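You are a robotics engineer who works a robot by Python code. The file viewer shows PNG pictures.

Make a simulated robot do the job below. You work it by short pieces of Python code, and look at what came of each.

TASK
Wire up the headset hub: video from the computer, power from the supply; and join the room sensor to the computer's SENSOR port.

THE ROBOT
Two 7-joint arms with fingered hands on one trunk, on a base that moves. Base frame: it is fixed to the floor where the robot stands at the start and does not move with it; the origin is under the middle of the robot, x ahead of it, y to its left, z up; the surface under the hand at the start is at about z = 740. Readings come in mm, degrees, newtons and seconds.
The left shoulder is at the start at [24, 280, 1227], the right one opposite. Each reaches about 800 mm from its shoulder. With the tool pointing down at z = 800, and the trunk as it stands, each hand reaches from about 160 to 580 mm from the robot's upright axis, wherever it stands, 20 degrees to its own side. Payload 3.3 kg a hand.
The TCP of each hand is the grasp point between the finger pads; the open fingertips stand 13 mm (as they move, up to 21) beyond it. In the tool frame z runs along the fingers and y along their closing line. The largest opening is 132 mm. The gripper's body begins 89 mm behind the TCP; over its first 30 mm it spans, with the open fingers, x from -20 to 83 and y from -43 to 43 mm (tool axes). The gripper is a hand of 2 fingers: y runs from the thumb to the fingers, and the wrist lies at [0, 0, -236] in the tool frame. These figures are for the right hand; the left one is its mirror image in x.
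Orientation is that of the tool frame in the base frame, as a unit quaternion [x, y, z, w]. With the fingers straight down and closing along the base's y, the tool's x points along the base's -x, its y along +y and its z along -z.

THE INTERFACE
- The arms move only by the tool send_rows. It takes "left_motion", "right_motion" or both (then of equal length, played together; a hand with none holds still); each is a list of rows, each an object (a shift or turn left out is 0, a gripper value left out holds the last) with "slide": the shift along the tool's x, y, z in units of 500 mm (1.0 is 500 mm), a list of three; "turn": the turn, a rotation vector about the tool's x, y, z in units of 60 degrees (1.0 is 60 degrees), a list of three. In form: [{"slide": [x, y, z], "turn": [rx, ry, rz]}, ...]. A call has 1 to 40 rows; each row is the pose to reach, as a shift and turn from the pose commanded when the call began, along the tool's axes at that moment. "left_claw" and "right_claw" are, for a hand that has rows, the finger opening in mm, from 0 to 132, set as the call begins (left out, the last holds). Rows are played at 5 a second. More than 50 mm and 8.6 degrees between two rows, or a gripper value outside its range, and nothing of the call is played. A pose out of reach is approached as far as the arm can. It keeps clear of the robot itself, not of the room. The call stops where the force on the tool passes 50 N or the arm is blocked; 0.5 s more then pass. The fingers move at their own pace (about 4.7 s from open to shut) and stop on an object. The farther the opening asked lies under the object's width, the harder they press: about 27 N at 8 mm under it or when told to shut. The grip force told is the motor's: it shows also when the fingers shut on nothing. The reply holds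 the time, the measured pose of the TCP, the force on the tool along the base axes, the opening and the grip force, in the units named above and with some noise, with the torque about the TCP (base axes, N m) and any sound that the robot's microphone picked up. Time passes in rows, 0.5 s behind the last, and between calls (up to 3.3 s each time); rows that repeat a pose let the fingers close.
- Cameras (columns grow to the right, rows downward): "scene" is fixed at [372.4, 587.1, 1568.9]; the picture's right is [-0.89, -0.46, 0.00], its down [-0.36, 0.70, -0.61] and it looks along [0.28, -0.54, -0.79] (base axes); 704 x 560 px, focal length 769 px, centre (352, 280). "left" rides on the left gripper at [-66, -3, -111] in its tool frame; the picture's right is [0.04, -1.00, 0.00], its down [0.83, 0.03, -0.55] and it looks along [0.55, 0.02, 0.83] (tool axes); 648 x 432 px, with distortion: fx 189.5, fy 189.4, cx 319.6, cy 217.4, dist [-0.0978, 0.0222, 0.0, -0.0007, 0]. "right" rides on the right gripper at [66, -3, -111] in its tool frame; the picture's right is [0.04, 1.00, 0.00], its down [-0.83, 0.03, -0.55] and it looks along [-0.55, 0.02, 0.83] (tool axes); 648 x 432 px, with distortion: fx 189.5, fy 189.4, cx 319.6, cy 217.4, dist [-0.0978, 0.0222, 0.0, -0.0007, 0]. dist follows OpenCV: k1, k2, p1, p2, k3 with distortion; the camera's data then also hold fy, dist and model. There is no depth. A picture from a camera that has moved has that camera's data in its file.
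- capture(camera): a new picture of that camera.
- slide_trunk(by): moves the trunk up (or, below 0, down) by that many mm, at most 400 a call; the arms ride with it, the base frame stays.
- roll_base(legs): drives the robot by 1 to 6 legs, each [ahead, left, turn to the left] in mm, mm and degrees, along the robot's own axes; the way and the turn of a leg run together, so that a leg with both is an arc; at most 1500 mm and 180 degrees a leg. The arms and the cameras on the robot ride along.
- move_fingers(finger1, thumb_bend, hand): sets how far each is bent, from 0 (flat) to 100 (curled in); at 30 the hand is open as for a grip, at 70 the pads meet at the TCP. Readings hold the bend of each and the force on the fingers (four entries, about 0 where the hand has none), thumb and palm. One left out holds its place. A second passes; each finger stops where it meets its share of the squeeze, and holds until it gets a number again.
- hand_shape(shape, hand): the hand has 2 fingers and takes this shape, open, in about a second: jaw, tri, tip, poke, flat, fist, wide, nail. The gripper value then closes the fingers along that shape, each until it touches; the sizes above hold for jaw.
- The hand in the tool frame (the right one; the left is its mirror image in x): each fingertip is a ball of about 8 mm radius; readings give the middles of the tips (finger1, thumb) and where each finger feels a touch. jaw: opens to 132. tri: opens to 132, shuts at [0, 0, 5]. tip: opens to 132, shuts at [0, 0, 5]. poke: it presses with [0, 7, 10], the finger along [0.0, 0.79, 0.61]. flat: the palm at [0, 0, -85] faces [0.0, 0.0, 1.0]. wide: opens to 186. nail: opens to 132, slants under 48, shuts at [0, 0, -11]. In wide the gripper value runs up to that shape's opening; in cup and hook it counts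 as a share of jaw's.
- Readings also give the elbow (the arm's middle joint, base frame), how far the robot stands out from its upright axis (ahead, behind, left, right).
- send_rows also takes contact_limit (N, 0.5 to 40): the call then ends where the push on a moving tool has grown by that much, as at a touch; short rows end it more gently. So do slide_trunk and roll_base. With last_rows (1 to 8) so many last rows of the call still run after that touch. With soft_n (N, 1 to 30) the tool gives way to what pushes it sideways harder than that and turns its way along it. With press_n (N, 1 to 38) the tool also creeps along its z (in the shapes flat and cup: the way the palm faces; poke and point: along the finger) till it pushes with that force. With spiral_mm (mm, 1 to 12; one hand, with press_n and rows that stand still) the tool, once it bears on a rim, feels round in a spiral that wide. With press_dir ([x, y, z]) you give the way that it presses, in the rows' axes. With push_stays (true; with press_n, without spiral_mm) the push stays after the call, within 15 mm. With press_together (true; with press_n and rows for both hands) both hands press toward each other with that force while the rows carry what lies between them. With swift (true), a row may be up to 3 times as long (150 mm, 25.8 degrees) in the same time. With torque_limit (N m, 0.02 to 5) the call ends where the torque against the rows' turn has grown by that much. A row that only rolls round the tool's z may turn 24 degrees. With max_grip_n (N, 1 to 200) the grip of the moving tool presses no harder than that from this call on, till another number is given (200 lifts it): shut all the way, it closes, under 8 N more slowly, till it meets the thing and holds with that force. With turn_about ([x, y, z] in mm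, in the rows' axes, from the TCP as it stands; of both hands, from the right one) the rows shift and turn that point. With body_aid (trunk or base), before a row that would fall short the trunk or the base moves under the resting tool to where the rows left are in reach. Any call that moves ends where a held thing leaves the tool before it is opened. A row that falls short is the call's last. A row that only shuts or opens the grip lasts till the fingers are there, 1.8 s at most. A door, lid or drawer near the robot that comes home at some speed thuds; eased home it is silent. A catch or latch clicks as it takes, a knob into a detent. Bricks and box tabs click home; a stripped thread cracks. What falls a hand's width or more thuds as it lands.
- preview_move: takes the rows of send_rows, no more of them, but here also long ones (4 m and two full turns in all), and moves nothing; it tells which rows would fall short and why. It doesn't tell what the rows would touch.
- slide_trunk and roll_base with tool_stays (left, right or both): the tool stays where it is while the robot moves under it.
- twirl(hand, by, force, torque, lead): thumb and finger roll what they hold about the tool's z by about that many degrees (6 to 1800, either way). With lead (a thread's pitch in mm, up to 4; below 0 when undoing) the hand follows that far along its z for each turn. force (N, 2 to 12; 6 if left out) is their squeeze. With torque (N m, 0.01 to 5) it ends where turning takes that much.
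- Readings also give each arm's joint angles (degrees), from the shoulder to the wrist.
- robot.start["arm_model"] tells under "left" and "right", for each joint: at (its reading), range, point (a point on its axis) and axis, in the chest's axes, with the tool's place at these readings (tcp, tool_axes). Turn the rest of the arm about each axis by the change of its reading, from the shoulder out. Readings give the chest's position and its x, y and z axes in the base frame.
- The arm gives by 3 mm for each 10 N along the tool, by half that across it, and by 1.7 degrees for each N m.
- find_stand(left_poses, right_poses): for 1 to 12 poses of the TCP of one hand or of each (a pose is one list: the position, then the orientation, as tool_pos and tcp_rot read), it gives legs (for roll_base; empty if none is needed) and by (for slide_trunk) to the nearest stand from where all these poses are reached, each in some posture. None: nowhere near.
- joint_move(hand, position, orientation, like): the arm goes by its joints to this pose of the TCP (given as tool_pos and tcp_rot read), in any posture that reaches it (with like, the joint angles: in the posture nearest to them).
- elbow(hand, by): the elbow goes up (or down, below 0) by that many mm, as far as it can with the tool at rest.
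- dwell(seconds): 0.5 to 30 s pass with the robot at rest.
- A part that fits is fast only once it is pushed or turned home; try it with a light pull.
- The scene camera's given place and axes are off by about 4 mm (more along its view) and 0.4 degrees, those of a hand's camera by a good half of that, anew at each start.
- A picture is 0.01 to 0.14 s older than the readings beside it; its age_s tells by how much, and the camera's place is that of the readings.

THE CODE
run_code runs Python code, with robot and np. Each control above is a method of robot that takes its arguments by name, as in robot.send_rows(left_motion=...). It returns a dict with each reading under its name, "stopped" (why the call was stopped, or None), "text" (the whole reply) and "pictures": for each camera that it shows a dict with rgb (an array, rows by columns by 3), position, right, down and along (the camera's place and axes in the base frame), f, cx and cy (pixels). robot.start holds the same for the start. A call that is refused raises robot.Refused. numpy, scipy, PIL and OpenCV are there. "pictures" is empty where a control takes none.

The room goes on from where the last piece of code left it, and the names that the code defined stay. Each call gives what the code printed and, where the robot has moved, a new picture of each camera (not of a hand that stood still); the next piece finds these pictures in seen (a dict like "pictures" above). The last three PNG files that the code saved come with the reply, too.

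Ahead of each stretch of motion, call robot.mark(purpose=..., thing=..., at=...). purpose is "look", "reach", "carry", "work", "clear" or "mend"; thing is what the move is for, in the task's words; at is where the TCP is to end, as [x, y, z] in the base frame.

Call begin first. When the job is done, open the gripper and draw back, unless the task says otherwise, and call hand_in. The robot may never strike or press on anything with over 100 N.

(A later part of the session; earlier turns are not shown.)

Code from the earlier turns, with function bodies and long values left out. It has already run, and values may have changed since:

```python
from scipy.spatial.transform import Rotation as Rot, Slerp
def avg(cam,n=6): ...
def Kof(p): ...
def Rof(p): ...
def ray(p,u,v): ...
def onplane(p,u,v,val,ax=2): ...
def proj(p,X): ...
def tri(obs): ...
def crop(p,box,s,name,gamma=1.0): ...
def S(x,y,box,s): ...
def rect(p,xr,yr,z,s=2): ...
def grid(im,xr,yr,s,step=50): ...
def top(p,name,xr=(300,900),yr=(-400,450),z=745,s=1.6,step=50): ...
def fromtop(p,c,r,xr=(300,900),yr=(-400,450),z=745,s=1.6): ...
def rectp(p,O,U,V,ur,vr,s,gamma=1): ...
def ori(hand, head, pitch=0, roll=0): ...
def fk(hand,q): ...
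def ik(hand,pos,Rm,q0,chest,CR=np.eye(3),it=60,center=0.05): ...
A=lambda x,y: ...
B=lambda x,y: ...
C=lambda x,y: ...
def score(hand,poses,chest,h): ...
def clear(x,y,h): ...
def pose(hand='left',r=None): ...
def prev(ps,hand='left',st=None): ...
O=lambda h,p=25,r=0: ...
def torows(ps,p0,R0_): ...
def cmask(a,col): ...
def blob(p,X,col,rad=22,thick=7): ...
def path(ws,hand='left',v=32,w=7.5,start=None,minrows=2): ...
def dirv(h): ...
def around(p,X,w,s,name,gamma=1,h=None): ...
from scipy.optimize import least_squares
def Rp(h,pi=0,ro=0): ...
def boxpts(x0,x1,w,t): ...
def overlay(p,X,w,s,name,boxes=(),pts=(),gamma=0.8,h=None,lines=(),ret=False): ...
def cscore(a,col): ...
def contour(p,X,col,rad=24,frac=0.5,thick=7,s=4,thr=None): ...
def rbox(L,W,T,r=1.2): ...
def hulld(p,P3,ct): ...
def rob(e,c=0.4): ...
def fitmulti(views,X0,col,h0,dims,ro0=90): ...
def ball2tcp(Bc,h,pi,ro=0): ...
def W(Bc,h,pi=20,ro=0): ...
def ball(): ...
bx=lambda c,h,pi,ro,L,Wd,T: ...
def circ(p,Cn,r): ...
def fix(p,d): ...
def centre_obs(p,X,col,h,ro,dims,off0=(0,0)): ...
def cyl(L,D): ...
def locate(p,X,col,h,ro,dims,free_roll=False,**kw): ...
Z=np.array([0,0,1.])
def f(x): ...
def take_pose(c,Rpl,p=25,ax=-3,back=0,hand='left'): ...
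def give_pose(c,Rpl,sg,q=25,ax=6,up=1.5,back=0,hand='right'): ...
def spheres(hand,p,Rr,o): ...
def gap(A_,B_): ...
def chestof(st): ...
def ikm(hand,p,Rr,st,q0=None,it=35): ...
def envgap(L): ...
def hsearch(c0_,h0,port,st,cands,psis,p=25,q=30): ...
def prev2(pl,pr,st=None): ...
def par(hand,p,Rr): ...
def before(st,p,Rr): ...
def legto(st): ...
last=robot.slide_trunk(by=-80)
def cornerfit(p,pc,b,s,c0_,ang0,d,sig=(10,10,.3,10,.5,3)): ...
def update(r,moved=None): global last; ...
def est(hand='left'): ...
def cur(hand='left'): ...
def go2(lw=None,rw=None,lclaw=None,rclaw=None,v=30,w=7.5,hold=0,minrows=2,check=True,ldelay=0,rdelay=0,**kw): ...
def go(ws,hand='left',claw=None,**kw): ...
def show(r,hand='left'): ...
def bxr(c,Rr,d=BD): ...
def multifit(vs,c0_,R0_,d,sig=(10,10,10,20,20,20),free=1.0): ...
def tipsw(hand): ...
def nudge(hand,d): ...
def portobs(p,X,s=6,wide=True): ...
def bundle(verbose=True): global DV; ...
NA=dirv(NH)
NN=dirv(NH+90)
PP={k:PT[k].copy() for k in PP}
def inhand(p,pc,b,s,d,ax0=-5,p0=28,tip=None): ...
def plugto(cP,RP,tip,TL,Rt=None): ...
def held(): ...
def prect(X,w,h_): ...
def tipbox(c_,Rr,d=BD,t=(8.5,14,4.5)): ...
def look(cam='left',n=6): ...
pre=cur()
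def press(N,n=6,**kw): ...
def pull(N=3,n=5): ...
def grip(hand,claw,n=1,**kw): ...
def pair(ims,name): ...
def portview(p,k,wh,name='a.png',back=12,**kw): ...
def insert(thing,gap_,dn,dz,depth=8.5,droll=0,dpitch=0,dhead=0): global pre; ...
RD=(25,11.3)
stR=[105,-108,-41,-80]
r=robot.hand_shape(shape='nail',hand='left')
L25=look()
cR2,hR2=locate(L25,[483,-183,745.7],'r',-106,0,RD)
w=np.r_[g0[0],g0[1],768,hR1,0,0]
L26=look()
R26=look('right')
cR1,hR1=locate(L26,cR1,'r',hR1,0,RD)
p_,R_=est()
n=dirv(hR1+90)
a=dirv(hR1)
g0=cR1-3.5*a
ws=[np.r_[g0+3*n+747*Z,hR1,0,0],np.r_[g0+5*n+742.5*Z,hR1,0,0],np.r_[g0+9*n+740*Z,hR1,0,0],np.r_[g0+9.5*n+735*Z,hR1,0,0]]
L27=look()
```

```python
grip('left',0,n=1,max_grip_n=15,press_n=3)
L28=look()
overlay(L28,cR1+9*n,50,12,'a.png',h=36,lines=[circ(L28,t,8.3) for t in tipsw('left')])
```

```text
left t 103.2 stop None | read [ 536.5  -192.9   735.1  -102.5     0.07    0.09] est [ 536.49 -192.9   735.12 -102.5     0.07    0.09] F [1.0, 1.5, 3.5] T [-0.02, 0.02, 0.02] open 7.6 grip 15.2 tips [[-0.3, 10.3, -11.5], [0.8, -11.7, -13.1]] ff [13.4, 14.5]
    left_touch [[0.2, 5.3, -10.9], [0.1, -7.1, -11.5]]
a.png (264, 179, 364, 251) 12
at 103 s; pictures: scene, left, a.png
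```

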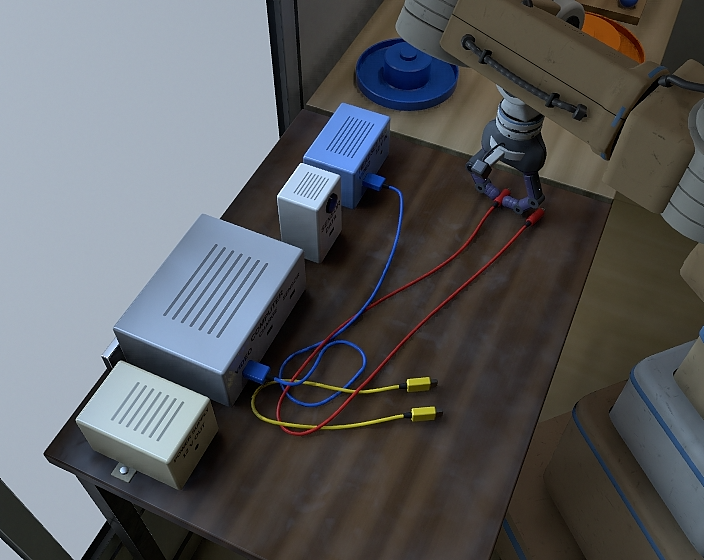

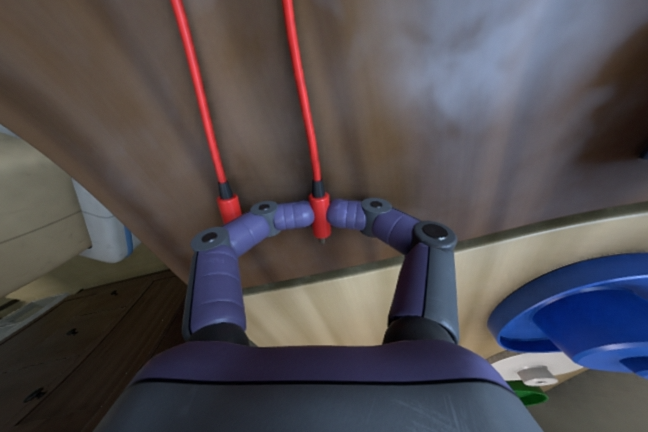

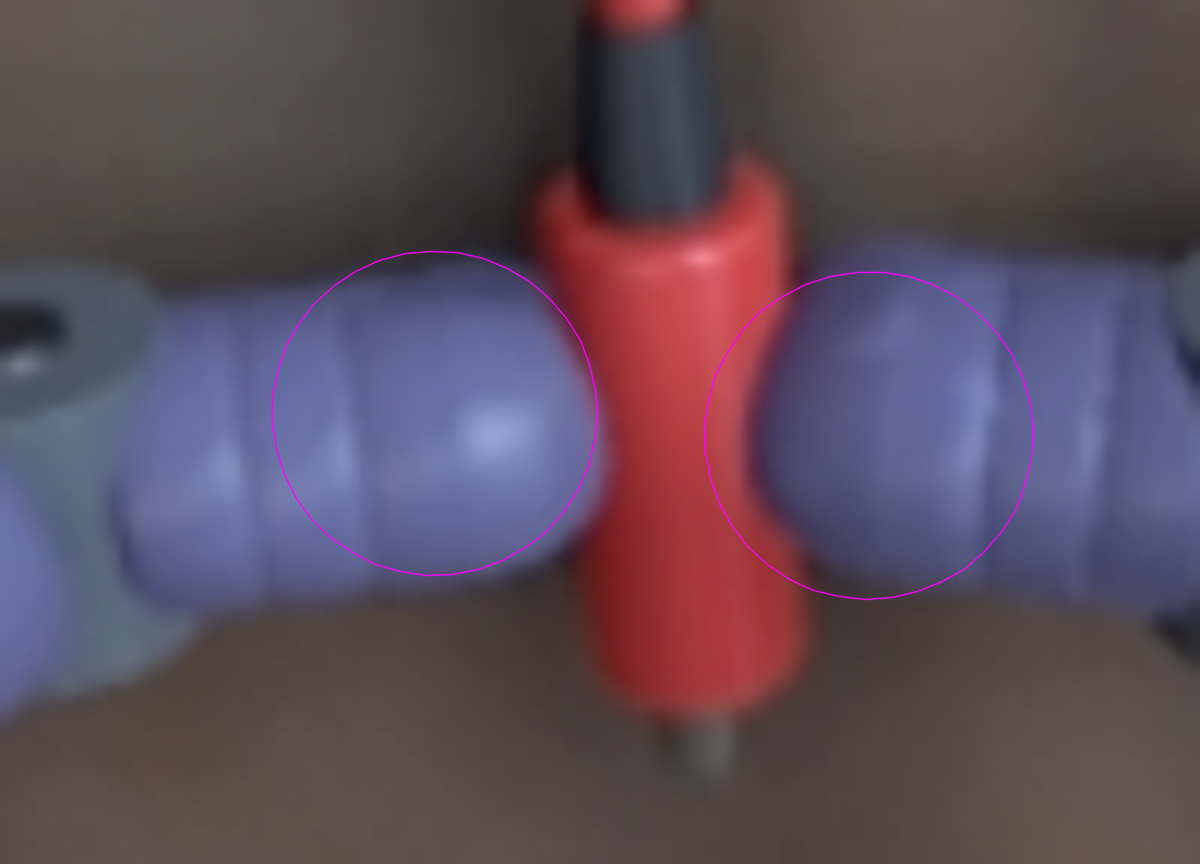

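```python
def cylfit(p,c0_,R0_,sig=(4,3,.5,6,6),thr=None):
    ct=contour(p,c0_,'r',rad=18,thr=thr);sh=cyl(*RD)
    def g(x): return c0_+R0_.apply(x[:3]),R0_*Rp(x[3],x[4],0)
    x=np.zeros(5)
    for c in (2,.5):
        r=least_squares(lambda x:np.r_[rob(hulld(p,g(x)[1].apply(sh)+g(x)[0],ct),c)/.5,x/sig],x);x=r.x
    print('cylfit',x,round(r.cost,1));return g(x)
RD=(25.4,11.6)
pl_,Rl_=est()
cP,RP=cylfit(L28,np.r_[(pl_+3.5*a)[:2],745.8],Rp(-102.5),sig=(4,3,.1,6,.3))
print('tip in plug frame',RP.inv().apply(onplane(L28,*S(702,783,(264,179),12),747.3)-cP),'ball',RP.inv().apply(pl_+Rl_.apply([0,0,-11.5])-cP))
cT=Rl_.inv().apply(cP-pl_);RT=Rl_.inv()*RP;HD=(25.4,11.6,11.6);TLr=12.7+8.5
w3=plugto(cP,RP,PP['hub_12']-11*NA,TLr)
ws=[nudge('left',16*Z),np.r_[590,-195,778,-55,0,0],w3]
print(w3,min(envgap(spheres('left',q[0]+16*Z,q[1],12)) for q in path(ws)[4:]))
robot.mark(purpose='carry',thing='power cable plug',at=w3[:3].tolist())
go(ws,v=14,w=6.5,max_grip_n=22)
L29=look();S29=look('scene');R29=look('right')
b=portview(L29,'hub_12',(5.9,5.9),back=22)
pair([overlay(S29,PP['hub_12']-20*NA,26,14,'',[bxr(*held(),HD)],h=26,gamma=.6,ret=True),overlay(R29,PP['hub_12']-20*NA,26,14,'',[bxr(*held(),HD)],h=26,gamma=.5,ret=True)],'b.png')
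```

```text
cylfit [ 0.26  2.5  -0.02  1.67  0.03] 82.0
tip in plug frame [20.9  -0.5   1.51] ball [-3.85 -2.4   0.84]
[ 685.55 -176.9   762.05    1.28    0.04    0.09] 17.2825415833707
left t 107.6 stop None | read [ 686.4  -176.9   759.5     1.37   -0.11    0.23] est [ 686.27 -176.9   759.9     1.36   -0.09    0.21] F [0.2, 0.6, -0.5] T [0.0, 0.01, -0.02] open 6.1 grip 22.3 tips [[-0.3, 10.3, -11.5], [0.4, -11.6, -11.5]] ff [18.0, 18.2]
    left_touch [[-0.6, 5.1, -11.4], [0.0, -6.3, -10.2]]
at 108 s; pictures: scene, left, a.png, b.png
```

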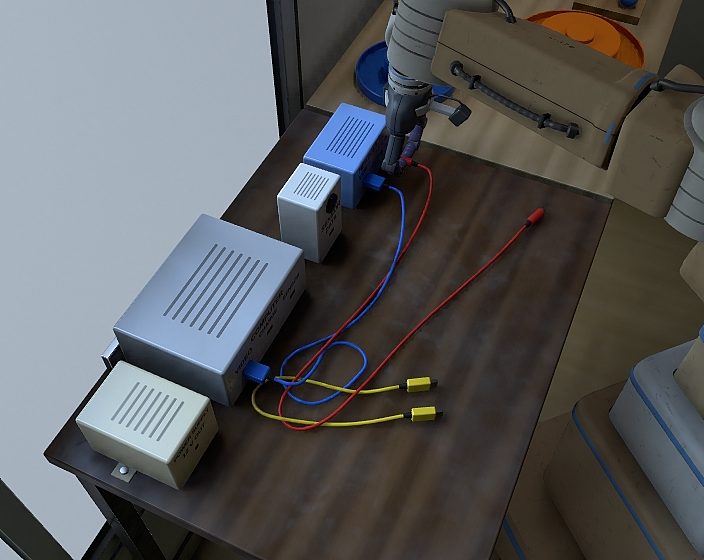

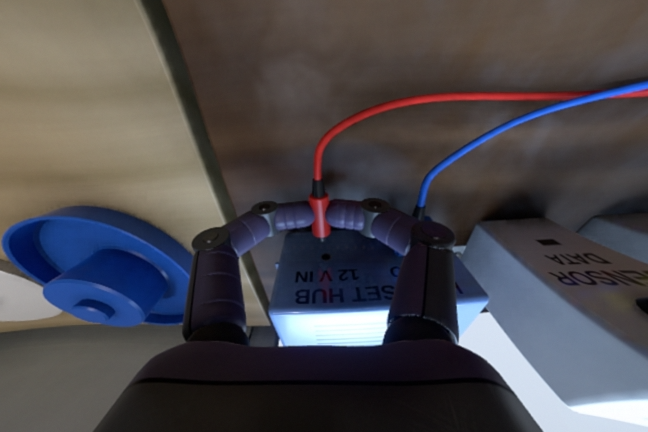

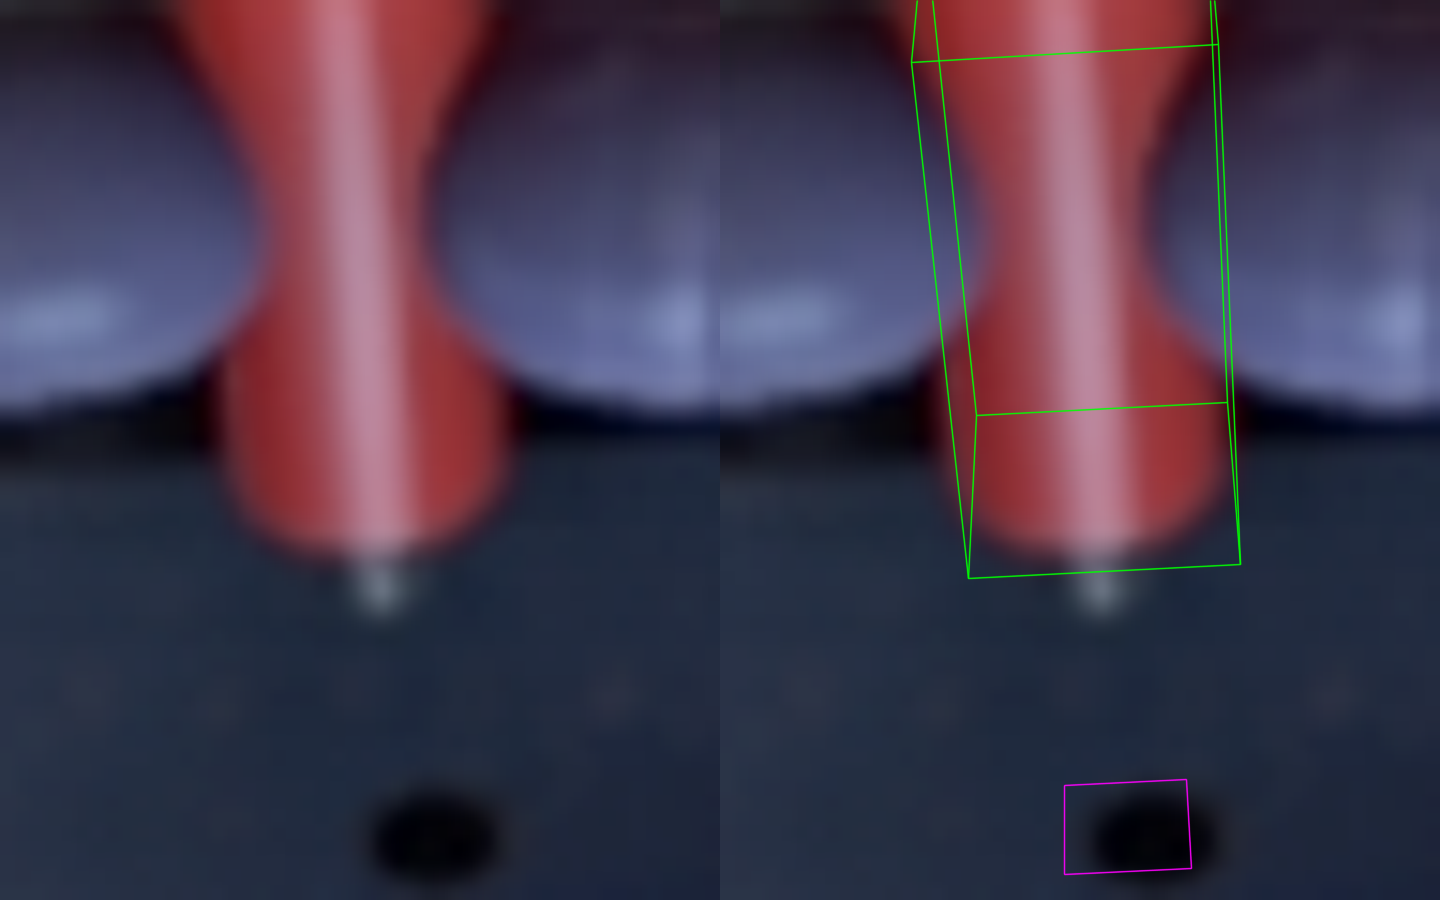

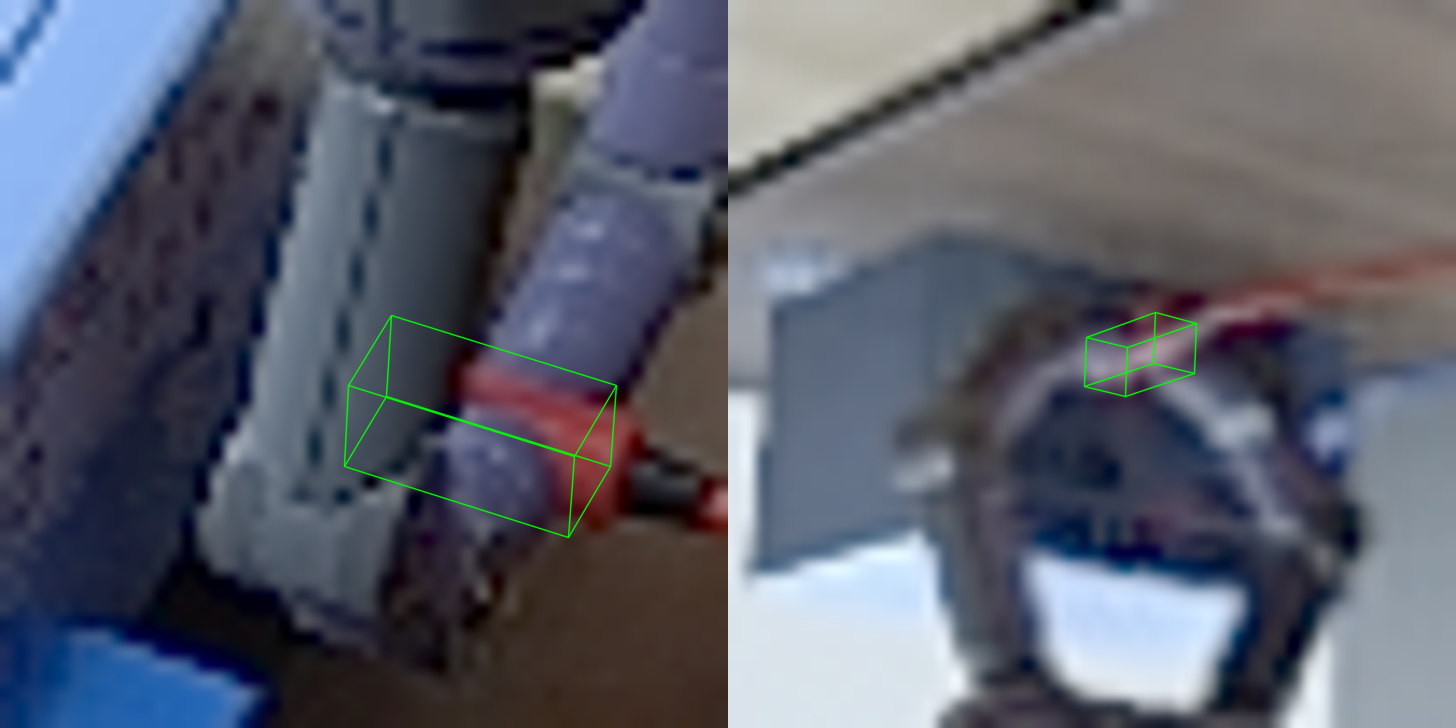

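```python
def selfloc(p,obs,sg=1.2):
    def q(x):
        d=dict(p);d['position']=p['position']+x[:3];M=Rot.from_rotvec(x[3:],degrees=True).apply(Rof(p));d['right'],d['down'],d['along']=M;return d
    r=least_squares(lambda x:np.r_[np.concatenate([(proj(q(x),X)[0]-uv)/.7 for X,uv in obs]),x[:3]/sg,x[3:]/.2],np.zeros(6));print('selfloc',r.x,r.fun.round(1));return r.x
ob=[]
for k in ('hub_12','se_data'):
    Xo,sz,vis=portobs(L29,PP[k],wide=k=='se_data');print(k,(Xo-PP[k])@np.array([NN,Z]).T,sz);ob.append((PP[k],proj(L29,Xo)[0]))
dx=selfloc(L29,ob)
cP,RP=cylfit(L29,*held(),sig=(1,2,.5,3,4))
tip=cP+RP.apply([TLr,0,0]);print('tip rel port',(tip+dx[:3]-PP['hub_12'])@np.array([NA,NN,Z]).T,RP.as_euler('ZYX',degrees=True))
print('pin seen',(onplane(L29,*S(382,610,b,15),tip[2]+2)-tip)@np.array([NA,NN,Z]).T)
crop(np.hstack([L28['rgb'][170:262,296:346],L29['rgb'][170:262,296:346]]),(0,0,100,92),12,'a.png',0.7)
```

```text
hub_12 [1.32 0.97] (np.float64(5.348303975411752), np.float64(5.416802807773785))
se_data [-0.31  0.75] (np.float64(13.239876857801258), np.float64(5.94797587392183))
selfloc [-0.71 -1.04  0.06 -0.01  0.03 -0.02] [-0.5 -0.2  0.2  0.  -0.6 -0.9  0.  -0.   0.2 -0.1]
cylfit [-1.24 -0.5   0.2   0.18  7.53] 83.2
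tip rel port [-12.45  -1.47   0.84] [ 3.2  -7.41  0.12]
pin seen [-4.17  0.18  2.  ]
at 108 s; pictures: a.png
```

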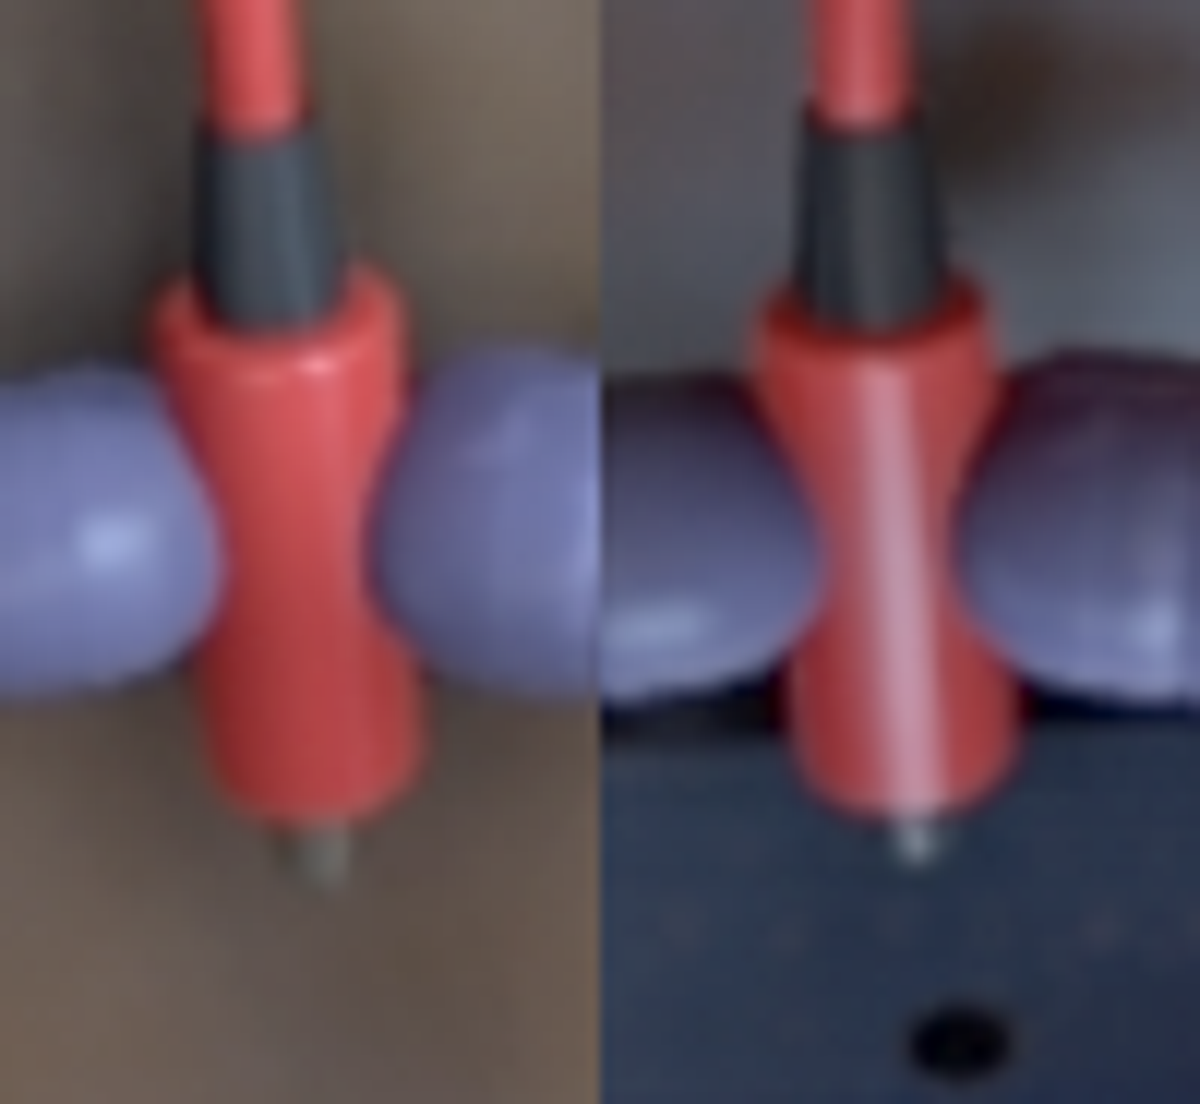

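```python
print(L29['given']-L29['raw']['position'],L28['given']-L28['raw']['position'])
d=insert('power cable plug',11.5,1.5,1.5,depth=8)
L30=look();b=portview(L30,'hub_12',(5.9,5.9),back=10,gamma=0.6)
```

```text
[-1.1  -0.53 -0.61] [-1.12  1.11 -0.44]
left t 110.0 stop stopped in row 10 (left hand): the force on the tool changed by as much as was asked; the commanded pose now lies on the row's line, as far along as the tool got | read [ 701.7  -175.1   761.9     1.26    0.      0.23] est [ 701.55 -175.12  761.88    1.26    0.      0.23] F [-2.3, 1.3, 0.2] T [-0.03, -0.08, 0.02] open 6.1 grip 21.3 tips [[-0.3, 10.3, -11.5], [0.4, -11.6, -11.5]] ff [19.1, 20.1]
    left_touch [[0.1, 5.1, -11.3], [0.7, -7.4, -11.0]]
    stopped in row 10 (left hand) the force on the tool changed by as much as was asked; the commanded pose now lies on the row's line, as far along as the tool got
in by 3.8534743340718283
at 110 s; pictures: scene, left, a.png
```

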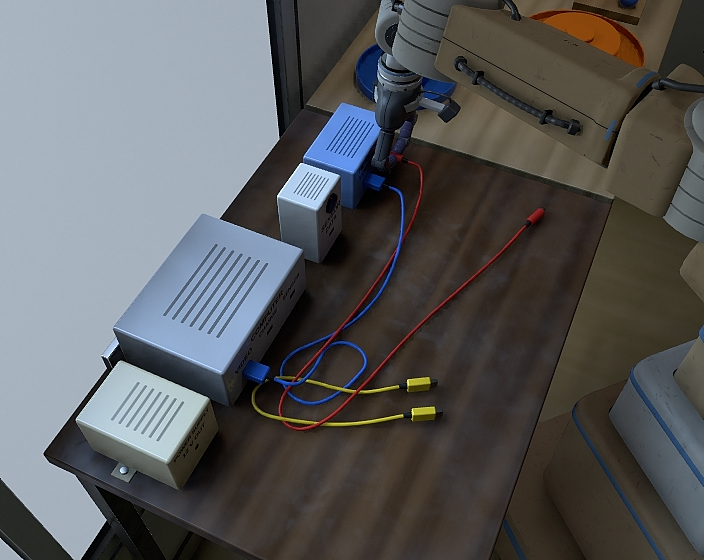

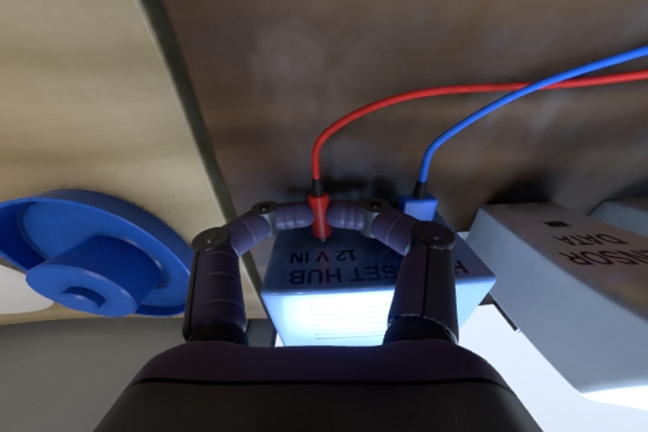

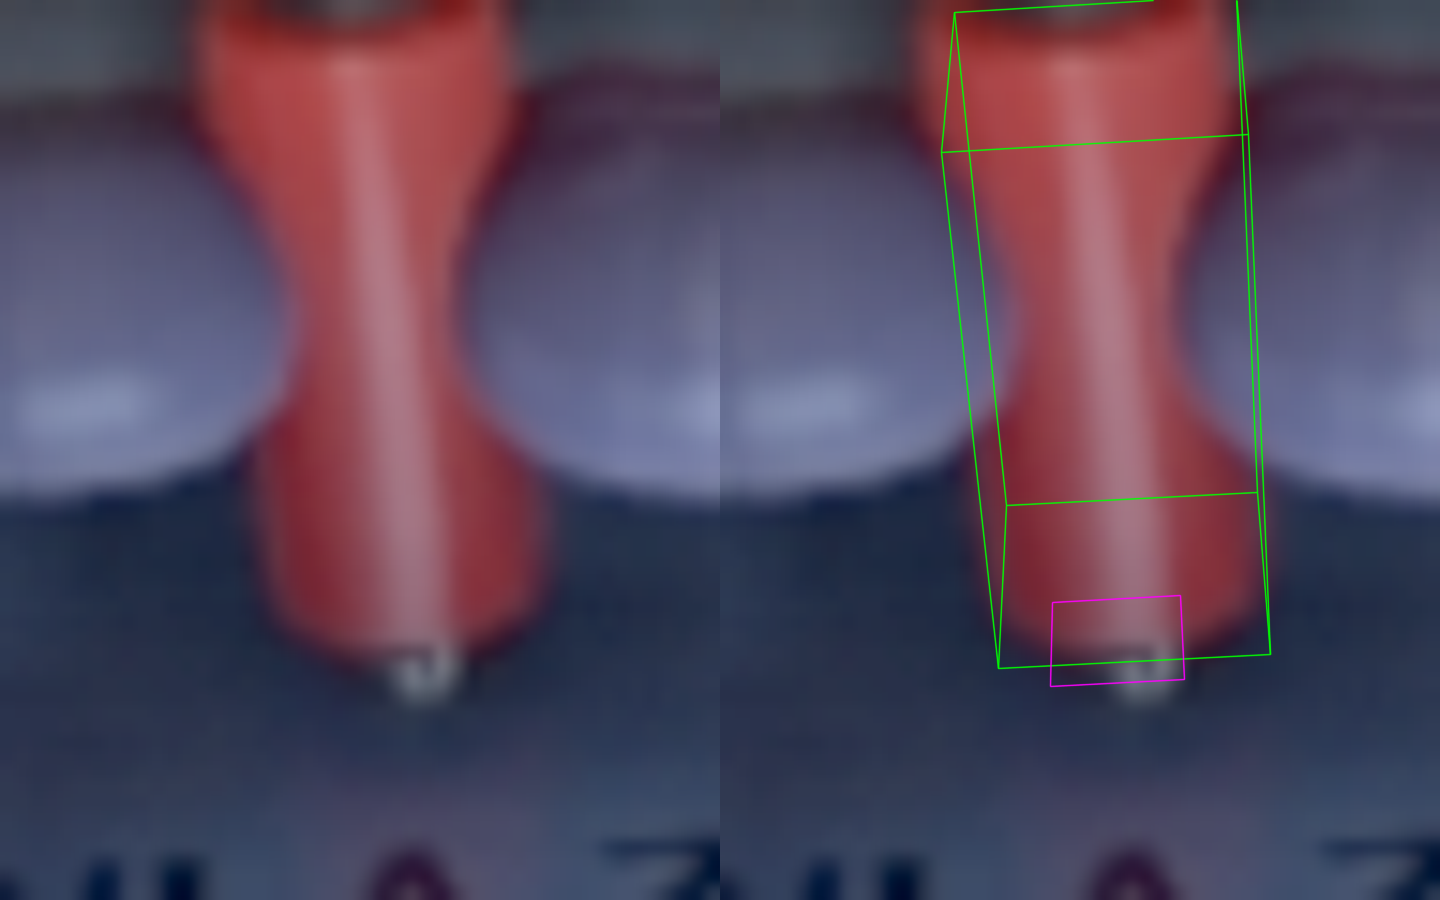

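```python
press(18,5)
L31=look();b=portview(L31,'hub_12',(5.9,5.9),back=10,gamma=0.6)
```

```text
left t 111.4 stop None | read [ 706.2  -176.    762.5     1.26    0.      0.34] est [ 706.15 -175.99  762.49    1.26    0.      0.34] F [-12.0, 3.2, 2.3] T [-0.06, -0.15, 0.07] open 6.1 grip 22.0 tips [[-0.3, 10.3, -11.5], [0.4, -11.6, -11.5]] ff [18.0, 22.0]
    left_mean force [-11.03, 1.95, 1.52]
    left_touch [[-0.4, 4.6, -10.9], [-0.6, -6.6, -10.8]]
    heard snap
went [ 8.41 -1.62  1.09]
at 111 s; pictures: scene, left, a.png
```

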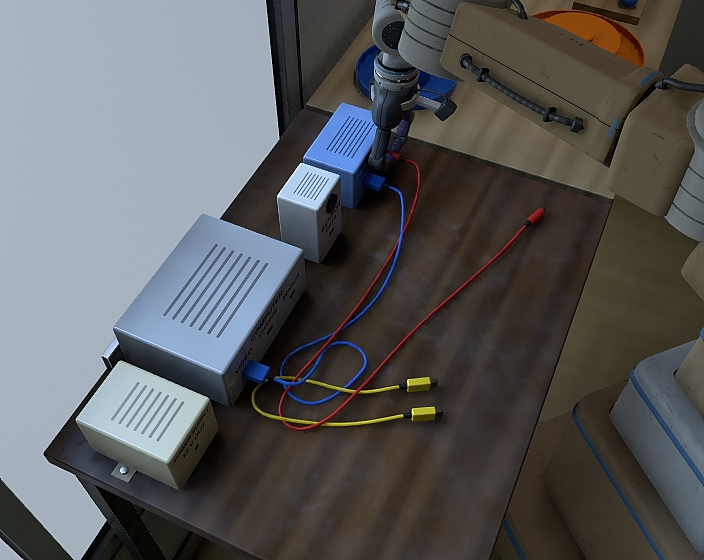

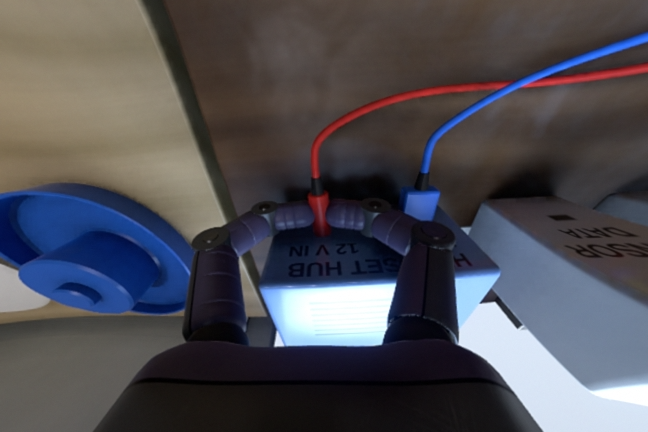

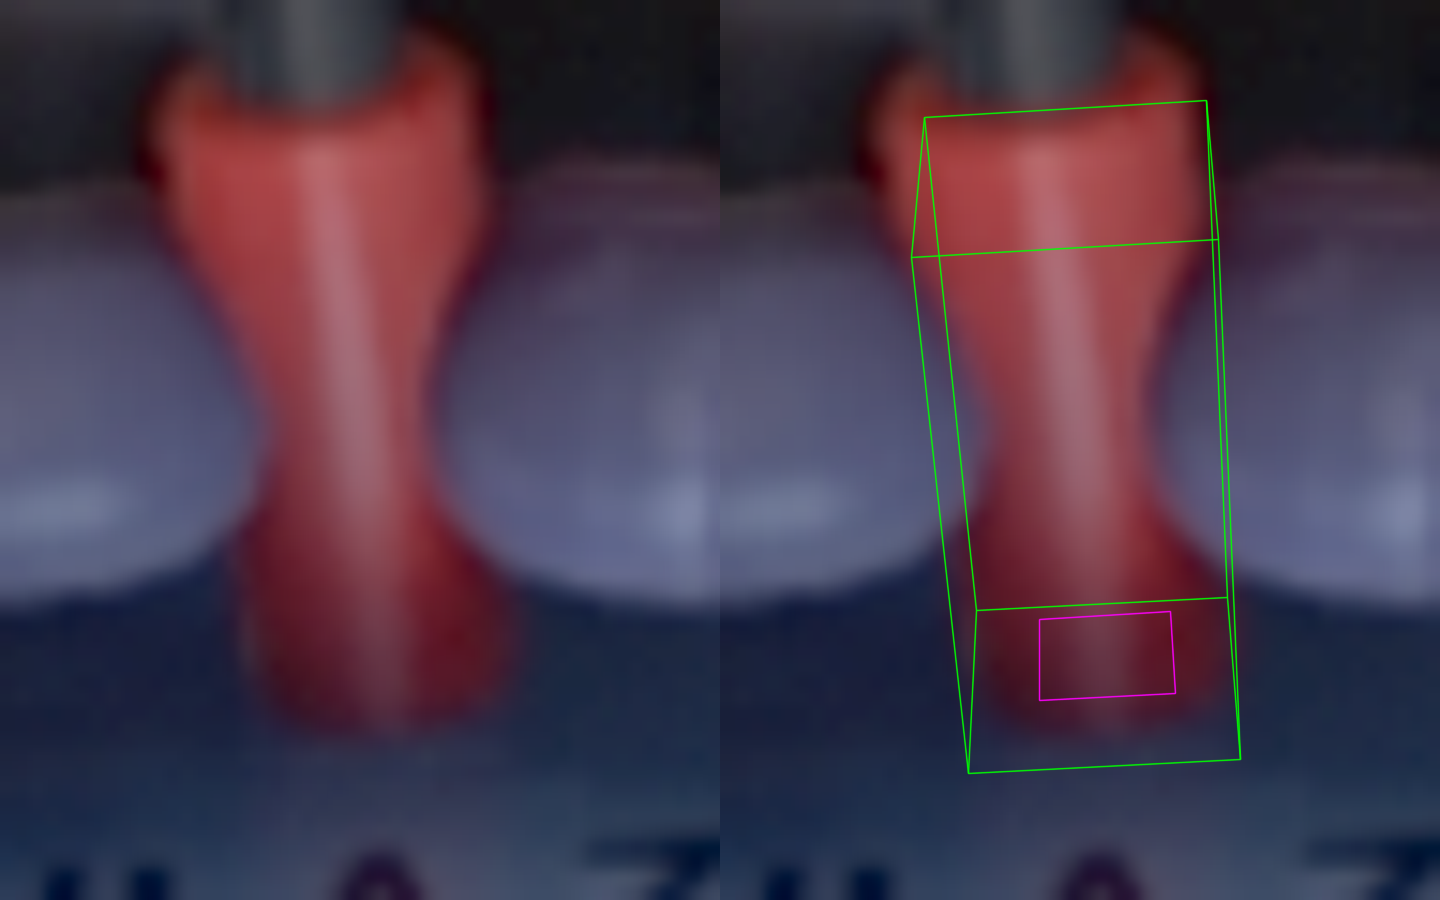

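```python
robot.mark(purpose='work',thing='power cable plug',at=cur()[:3].tolist())
pull(2)
L32=look();b=portview(L32,'hub_12',(5.9,5.9),name='b.png',back=10,gamma=0.6)
d=(cur()[:3]-pre[:3])@NA
if d>4.5 and last['left_contact_force'][0]>1:
    a=dirv(hR2);g0=cR2-3.5*a
    w3=np.r_[g0[0],g0[1],756,hR2,0,0]
    robot.mark(purpose='reach',thing='power cable plug',at=w3[:3].tolist())
    go([nudge('left',-5*NA+25*Z),np.r_[600,-180,800,-50,0,0],w3],claw=21,ldelay=3,v=22,w=7)
    L33=look();cR2,hR2=locate(L33,cR2,'r',hR2,0,RD)
    overlay(L33,cR2,50,10,'a.png',[bx(cR2,hR2,0,0,*HD)],h=40)
```

```text
left t 112.6 stop None | read [ 704.6  -173.6   763.7     1.49    0.      0.23] est [ 704.62 -173.62  763.69    1.49    0.      0.23] F [4.6, 1.0, 1.5] T [-0.04, 0.05, -0.01] open 6.1 grip 22.2 tips [[-0.3, 10.3, -11.5], [0.4, -11.6, -11.5]] ff [18.7, 19.0]
    left_mean force [1.74, 1.78, 1.84]
    left_touch [[-0.5, 5.2, -10.4], [-0.3, -6.2, -10.7]]
went [6.99 0.83 2.29]
left t 118.5 stop None | read [ 480.1  -179.2   755.5  -106.26    0.02   -0.16] est [ 480.52 -179.15  755.56 -106.21    0.02   -0.14] F [0.2, -0.5, -0.3] T [0.0, 0.04, -0.01] open 21.6 grip 0.1 tips [[-0.6, 18.2, -10.3], [0.4, -20.3, -11.4]] ff [0.1, 0.0]
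located [ 482.87 -185.02 -106.2     0.98    0.  ] cost 6.7
a.png (272, 162, 372, 242) 10
at 119 s; pictures: scene, left, b.png, a.png
```

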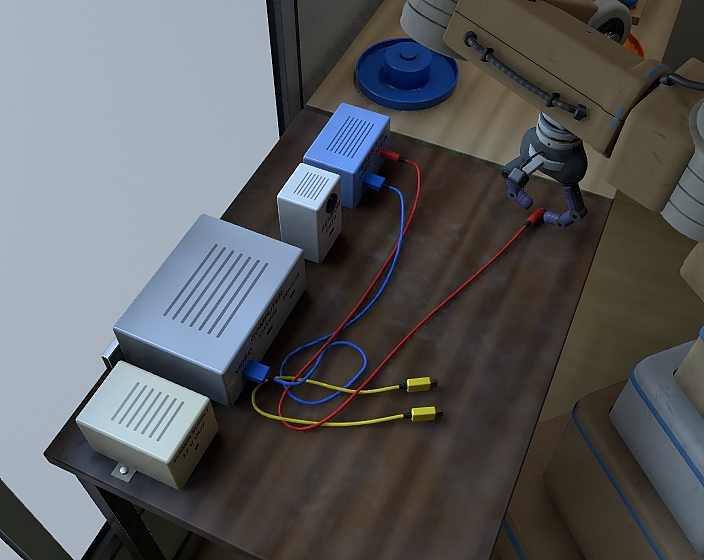

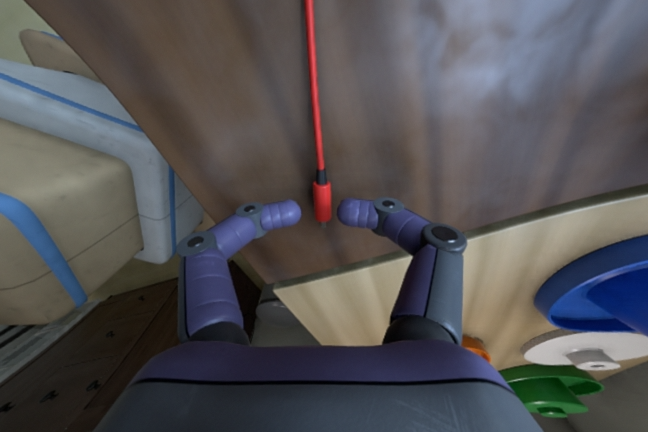

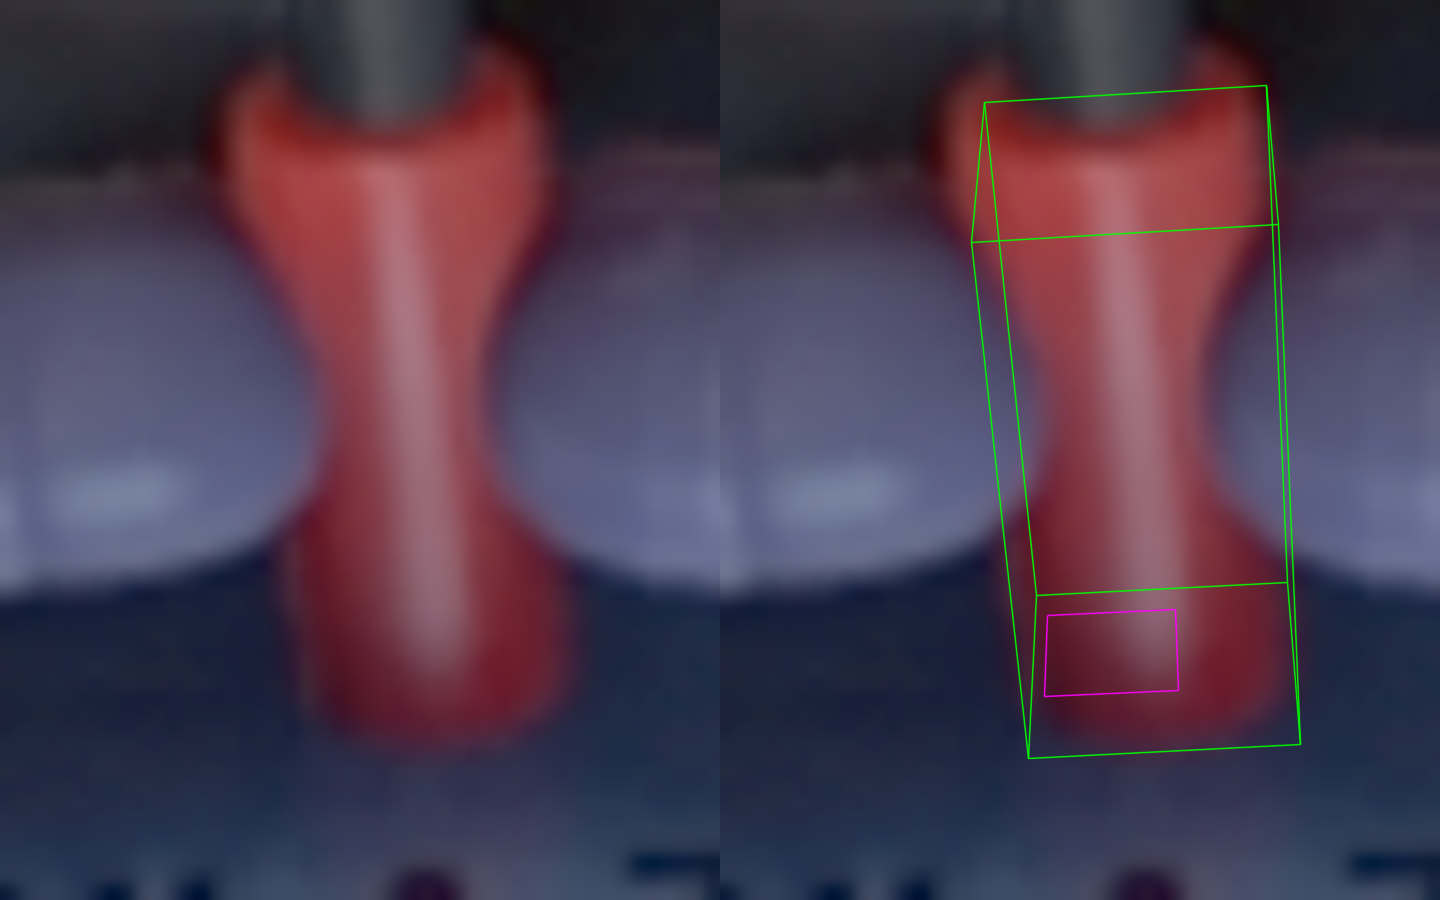

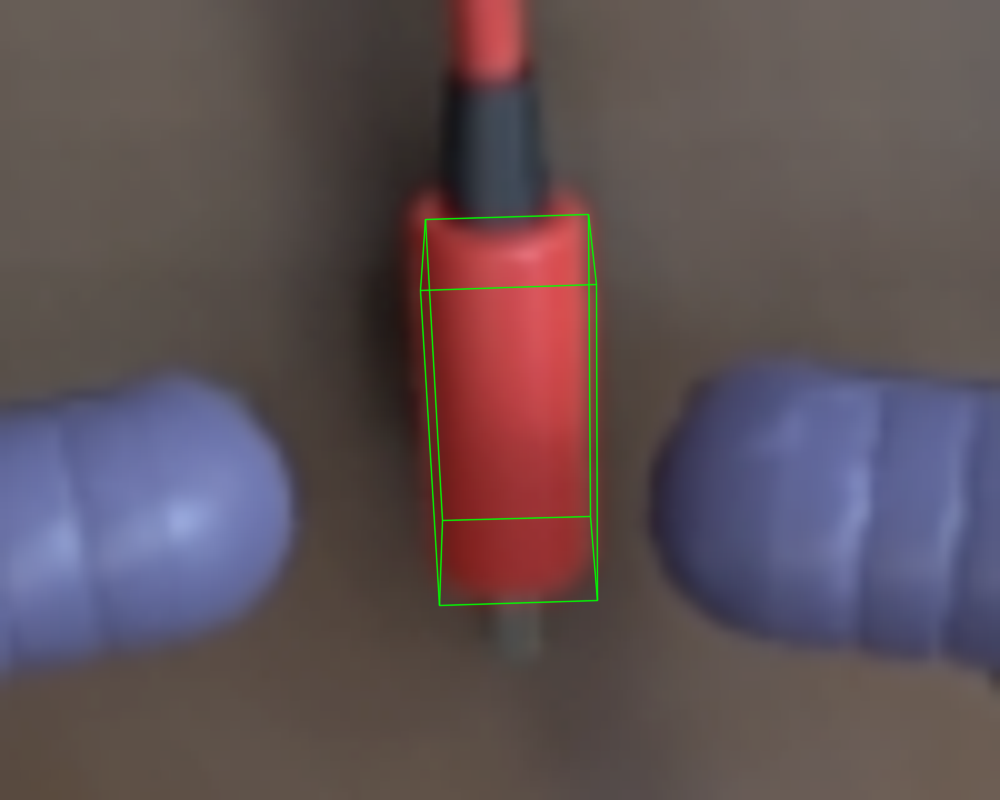

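```python
a=dirv(hR2);n=dirv(hR2+90);g0=cR2-4*a-1.5*n;g0[2]=0
robot.mark(purpose='reach',thing='power cable plug',at=(g0+737*Z).tolist())
go([np.r_[g0+745*Z,hR2,0,0],np.r_[g0+734*Z,hR2,0,0]],v=4.5,contact_limit=3)
grip('left',0,n=1,max_grip_n=15,press_n=3)
L34=look()
crop(np.hstack([L28['rgb'][170:262,296:346],L34['rgb'][170:262,296:346]]),(0,0,100,92),10,'a.png',0.7)
w4=plugto(*held(),PP['ps']-11*NA,TLr);w4[2]=762
ws=[nudge('left',16*Z),np.r_[560,-170,790,-60,0,0],np.r_[605,0,812,0,0,0],np.r_[605,200,812,8,0,0],np.r_[615,320,785,4,0,0],w4]
ps=path(ws,v=26,w=7);print(len(ps),prev(ps),w4)
```

```text
left t 120.6 stop stopped in row 7 (left hand): the force on the tool changed by as much as was asked; the commanded pose now lies on the row's line, as far along as the tool got | read [ 480.6 -180.2  736.8 -106.1   -0.     0. ] est [ 480.6  -180.19  736.99 -106.1     0.     -0.  ] F [0.7, -0.4, 2.2] T [0.01, 0.01, 0.02] open 21.6 grip 0.1 tips [[-0.3, 19.0, -10.6], [-0.1, -19.3, -11.5]] ff [0.7, 1.2]
    left_touch [[0.3, 16.1, -2.8], [-0.2, -18.7, -3.2]]
    stopped in row 7 (left hand) the force on the tool changed by as much as was asked; the commanded pose now lies on the row's line, as far along as the tool got
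left t 122.3 stop None | read [ 482.  -180.4  736.1 -106.1   -0.     0. ] est [ 481.99 -180.4   736.11 -106.1     0.     -0.  ] F [-0.6, 0.2, 2.9] T [-0.01, -0.01, 0.0] open 7.0 grip 14.6 tips [[0.3, 9.9, -12.3], [0.2, -11.6, -11.8]] ff [12.3, 12.5]
    left_touch [[0.4, 4.6, -11.0], [0.4, -6.3, -10.7]]
34 every row is in reach
left fingertips at the last pose, as now bent (base frame): [[661.0, 327.0, 773.0], [660.0, 349.0, 773.0]] [659.14 337.54 762.     1.28   0.04   0.09]
at 122 s; pictures: scene, left, a.png
```

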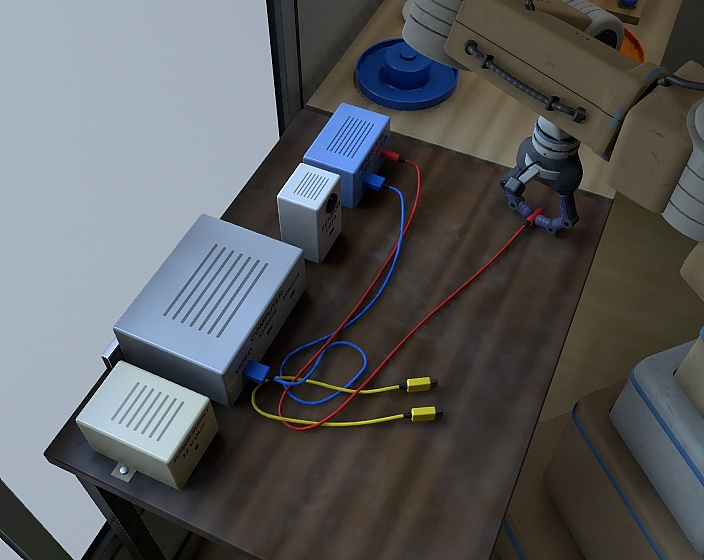

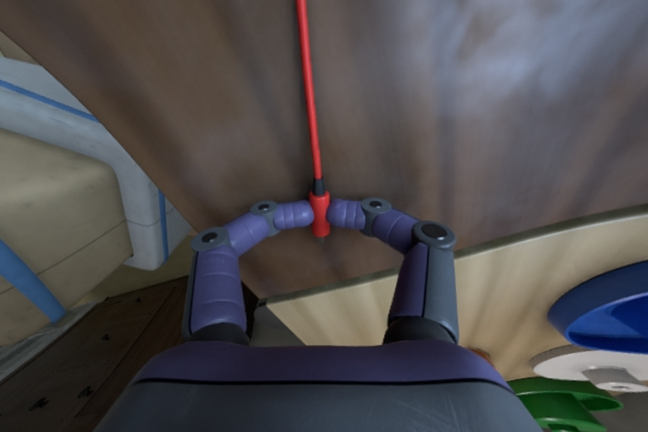

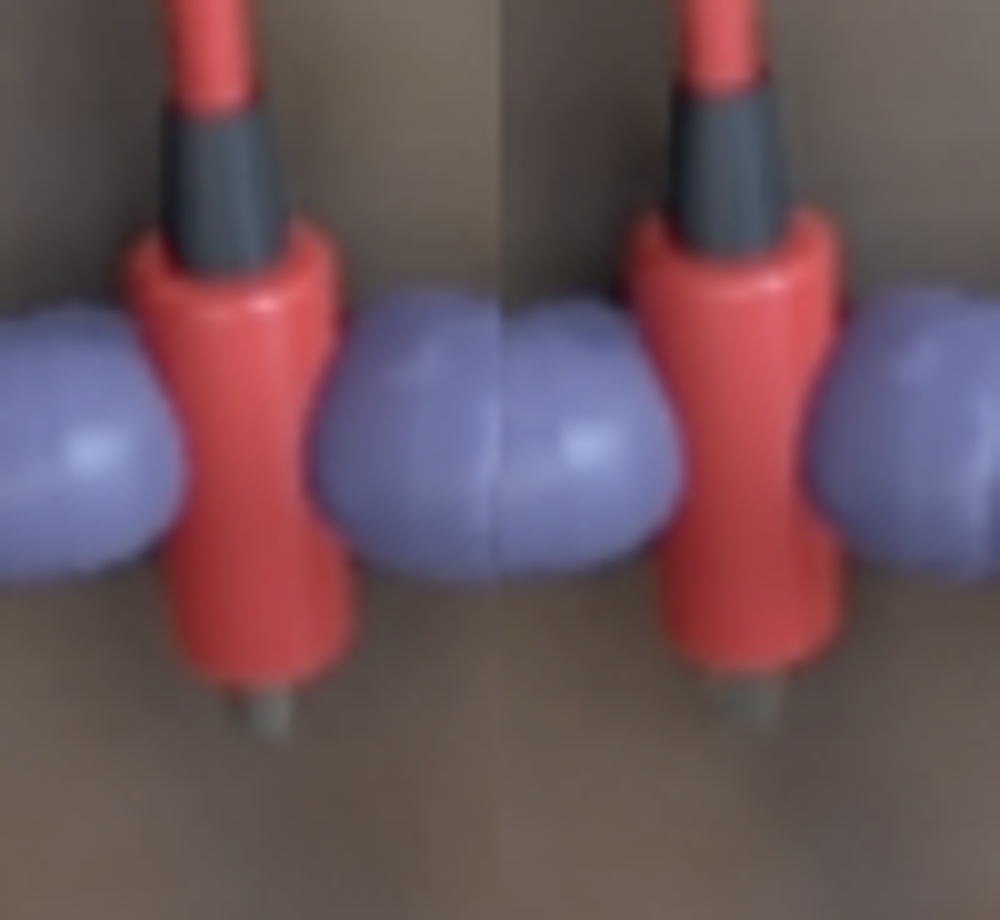

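```python
RT=RT*Rp(-1.5);cT=cT+[-1.1,0.2,0]
w4=plugto(*held(),PP['ps']-11*NA+1.0*NN,TLr);w4[2]=762;ws[-1]=w4
robot.mark(purpose='carry',thing='power cable plug',at=w4[:3].tolist())
go(ws,v=24,w=7,max_grip_n=24)
L35=look();S35=look('scene')
b=portview(L35,'ps',(5.9,5.9),back=22,gamma=0.6)
crop(np.hstack([L29['rgb'][170:270,296:346],L34['rgb'][170:270,296:346],L35['rgb'][170:270,296:346]]),(0,0,150,100),9,'b.png',0.7)
```

```text
left t 130.1 stop None | read [661.4  338.2  759.7    2.86   0.23   0.11] est [661.34 338.23 759.82   2.86   0.22   0.11] F [0.3, 0.2, 0.1] T [0.04, 0.03, -0.01] open 5.3 grip 24.3 tips [[0.3, 9.9, -12.3], [-0.2, -10.6, -11.8]] ff [19.4, 19.3]
    left_touch [[0.1, 5.0, -10.1], [0.2, -6.1, -10.7]]
at 130 s; pictures: scene, left, a.png, b.png
```

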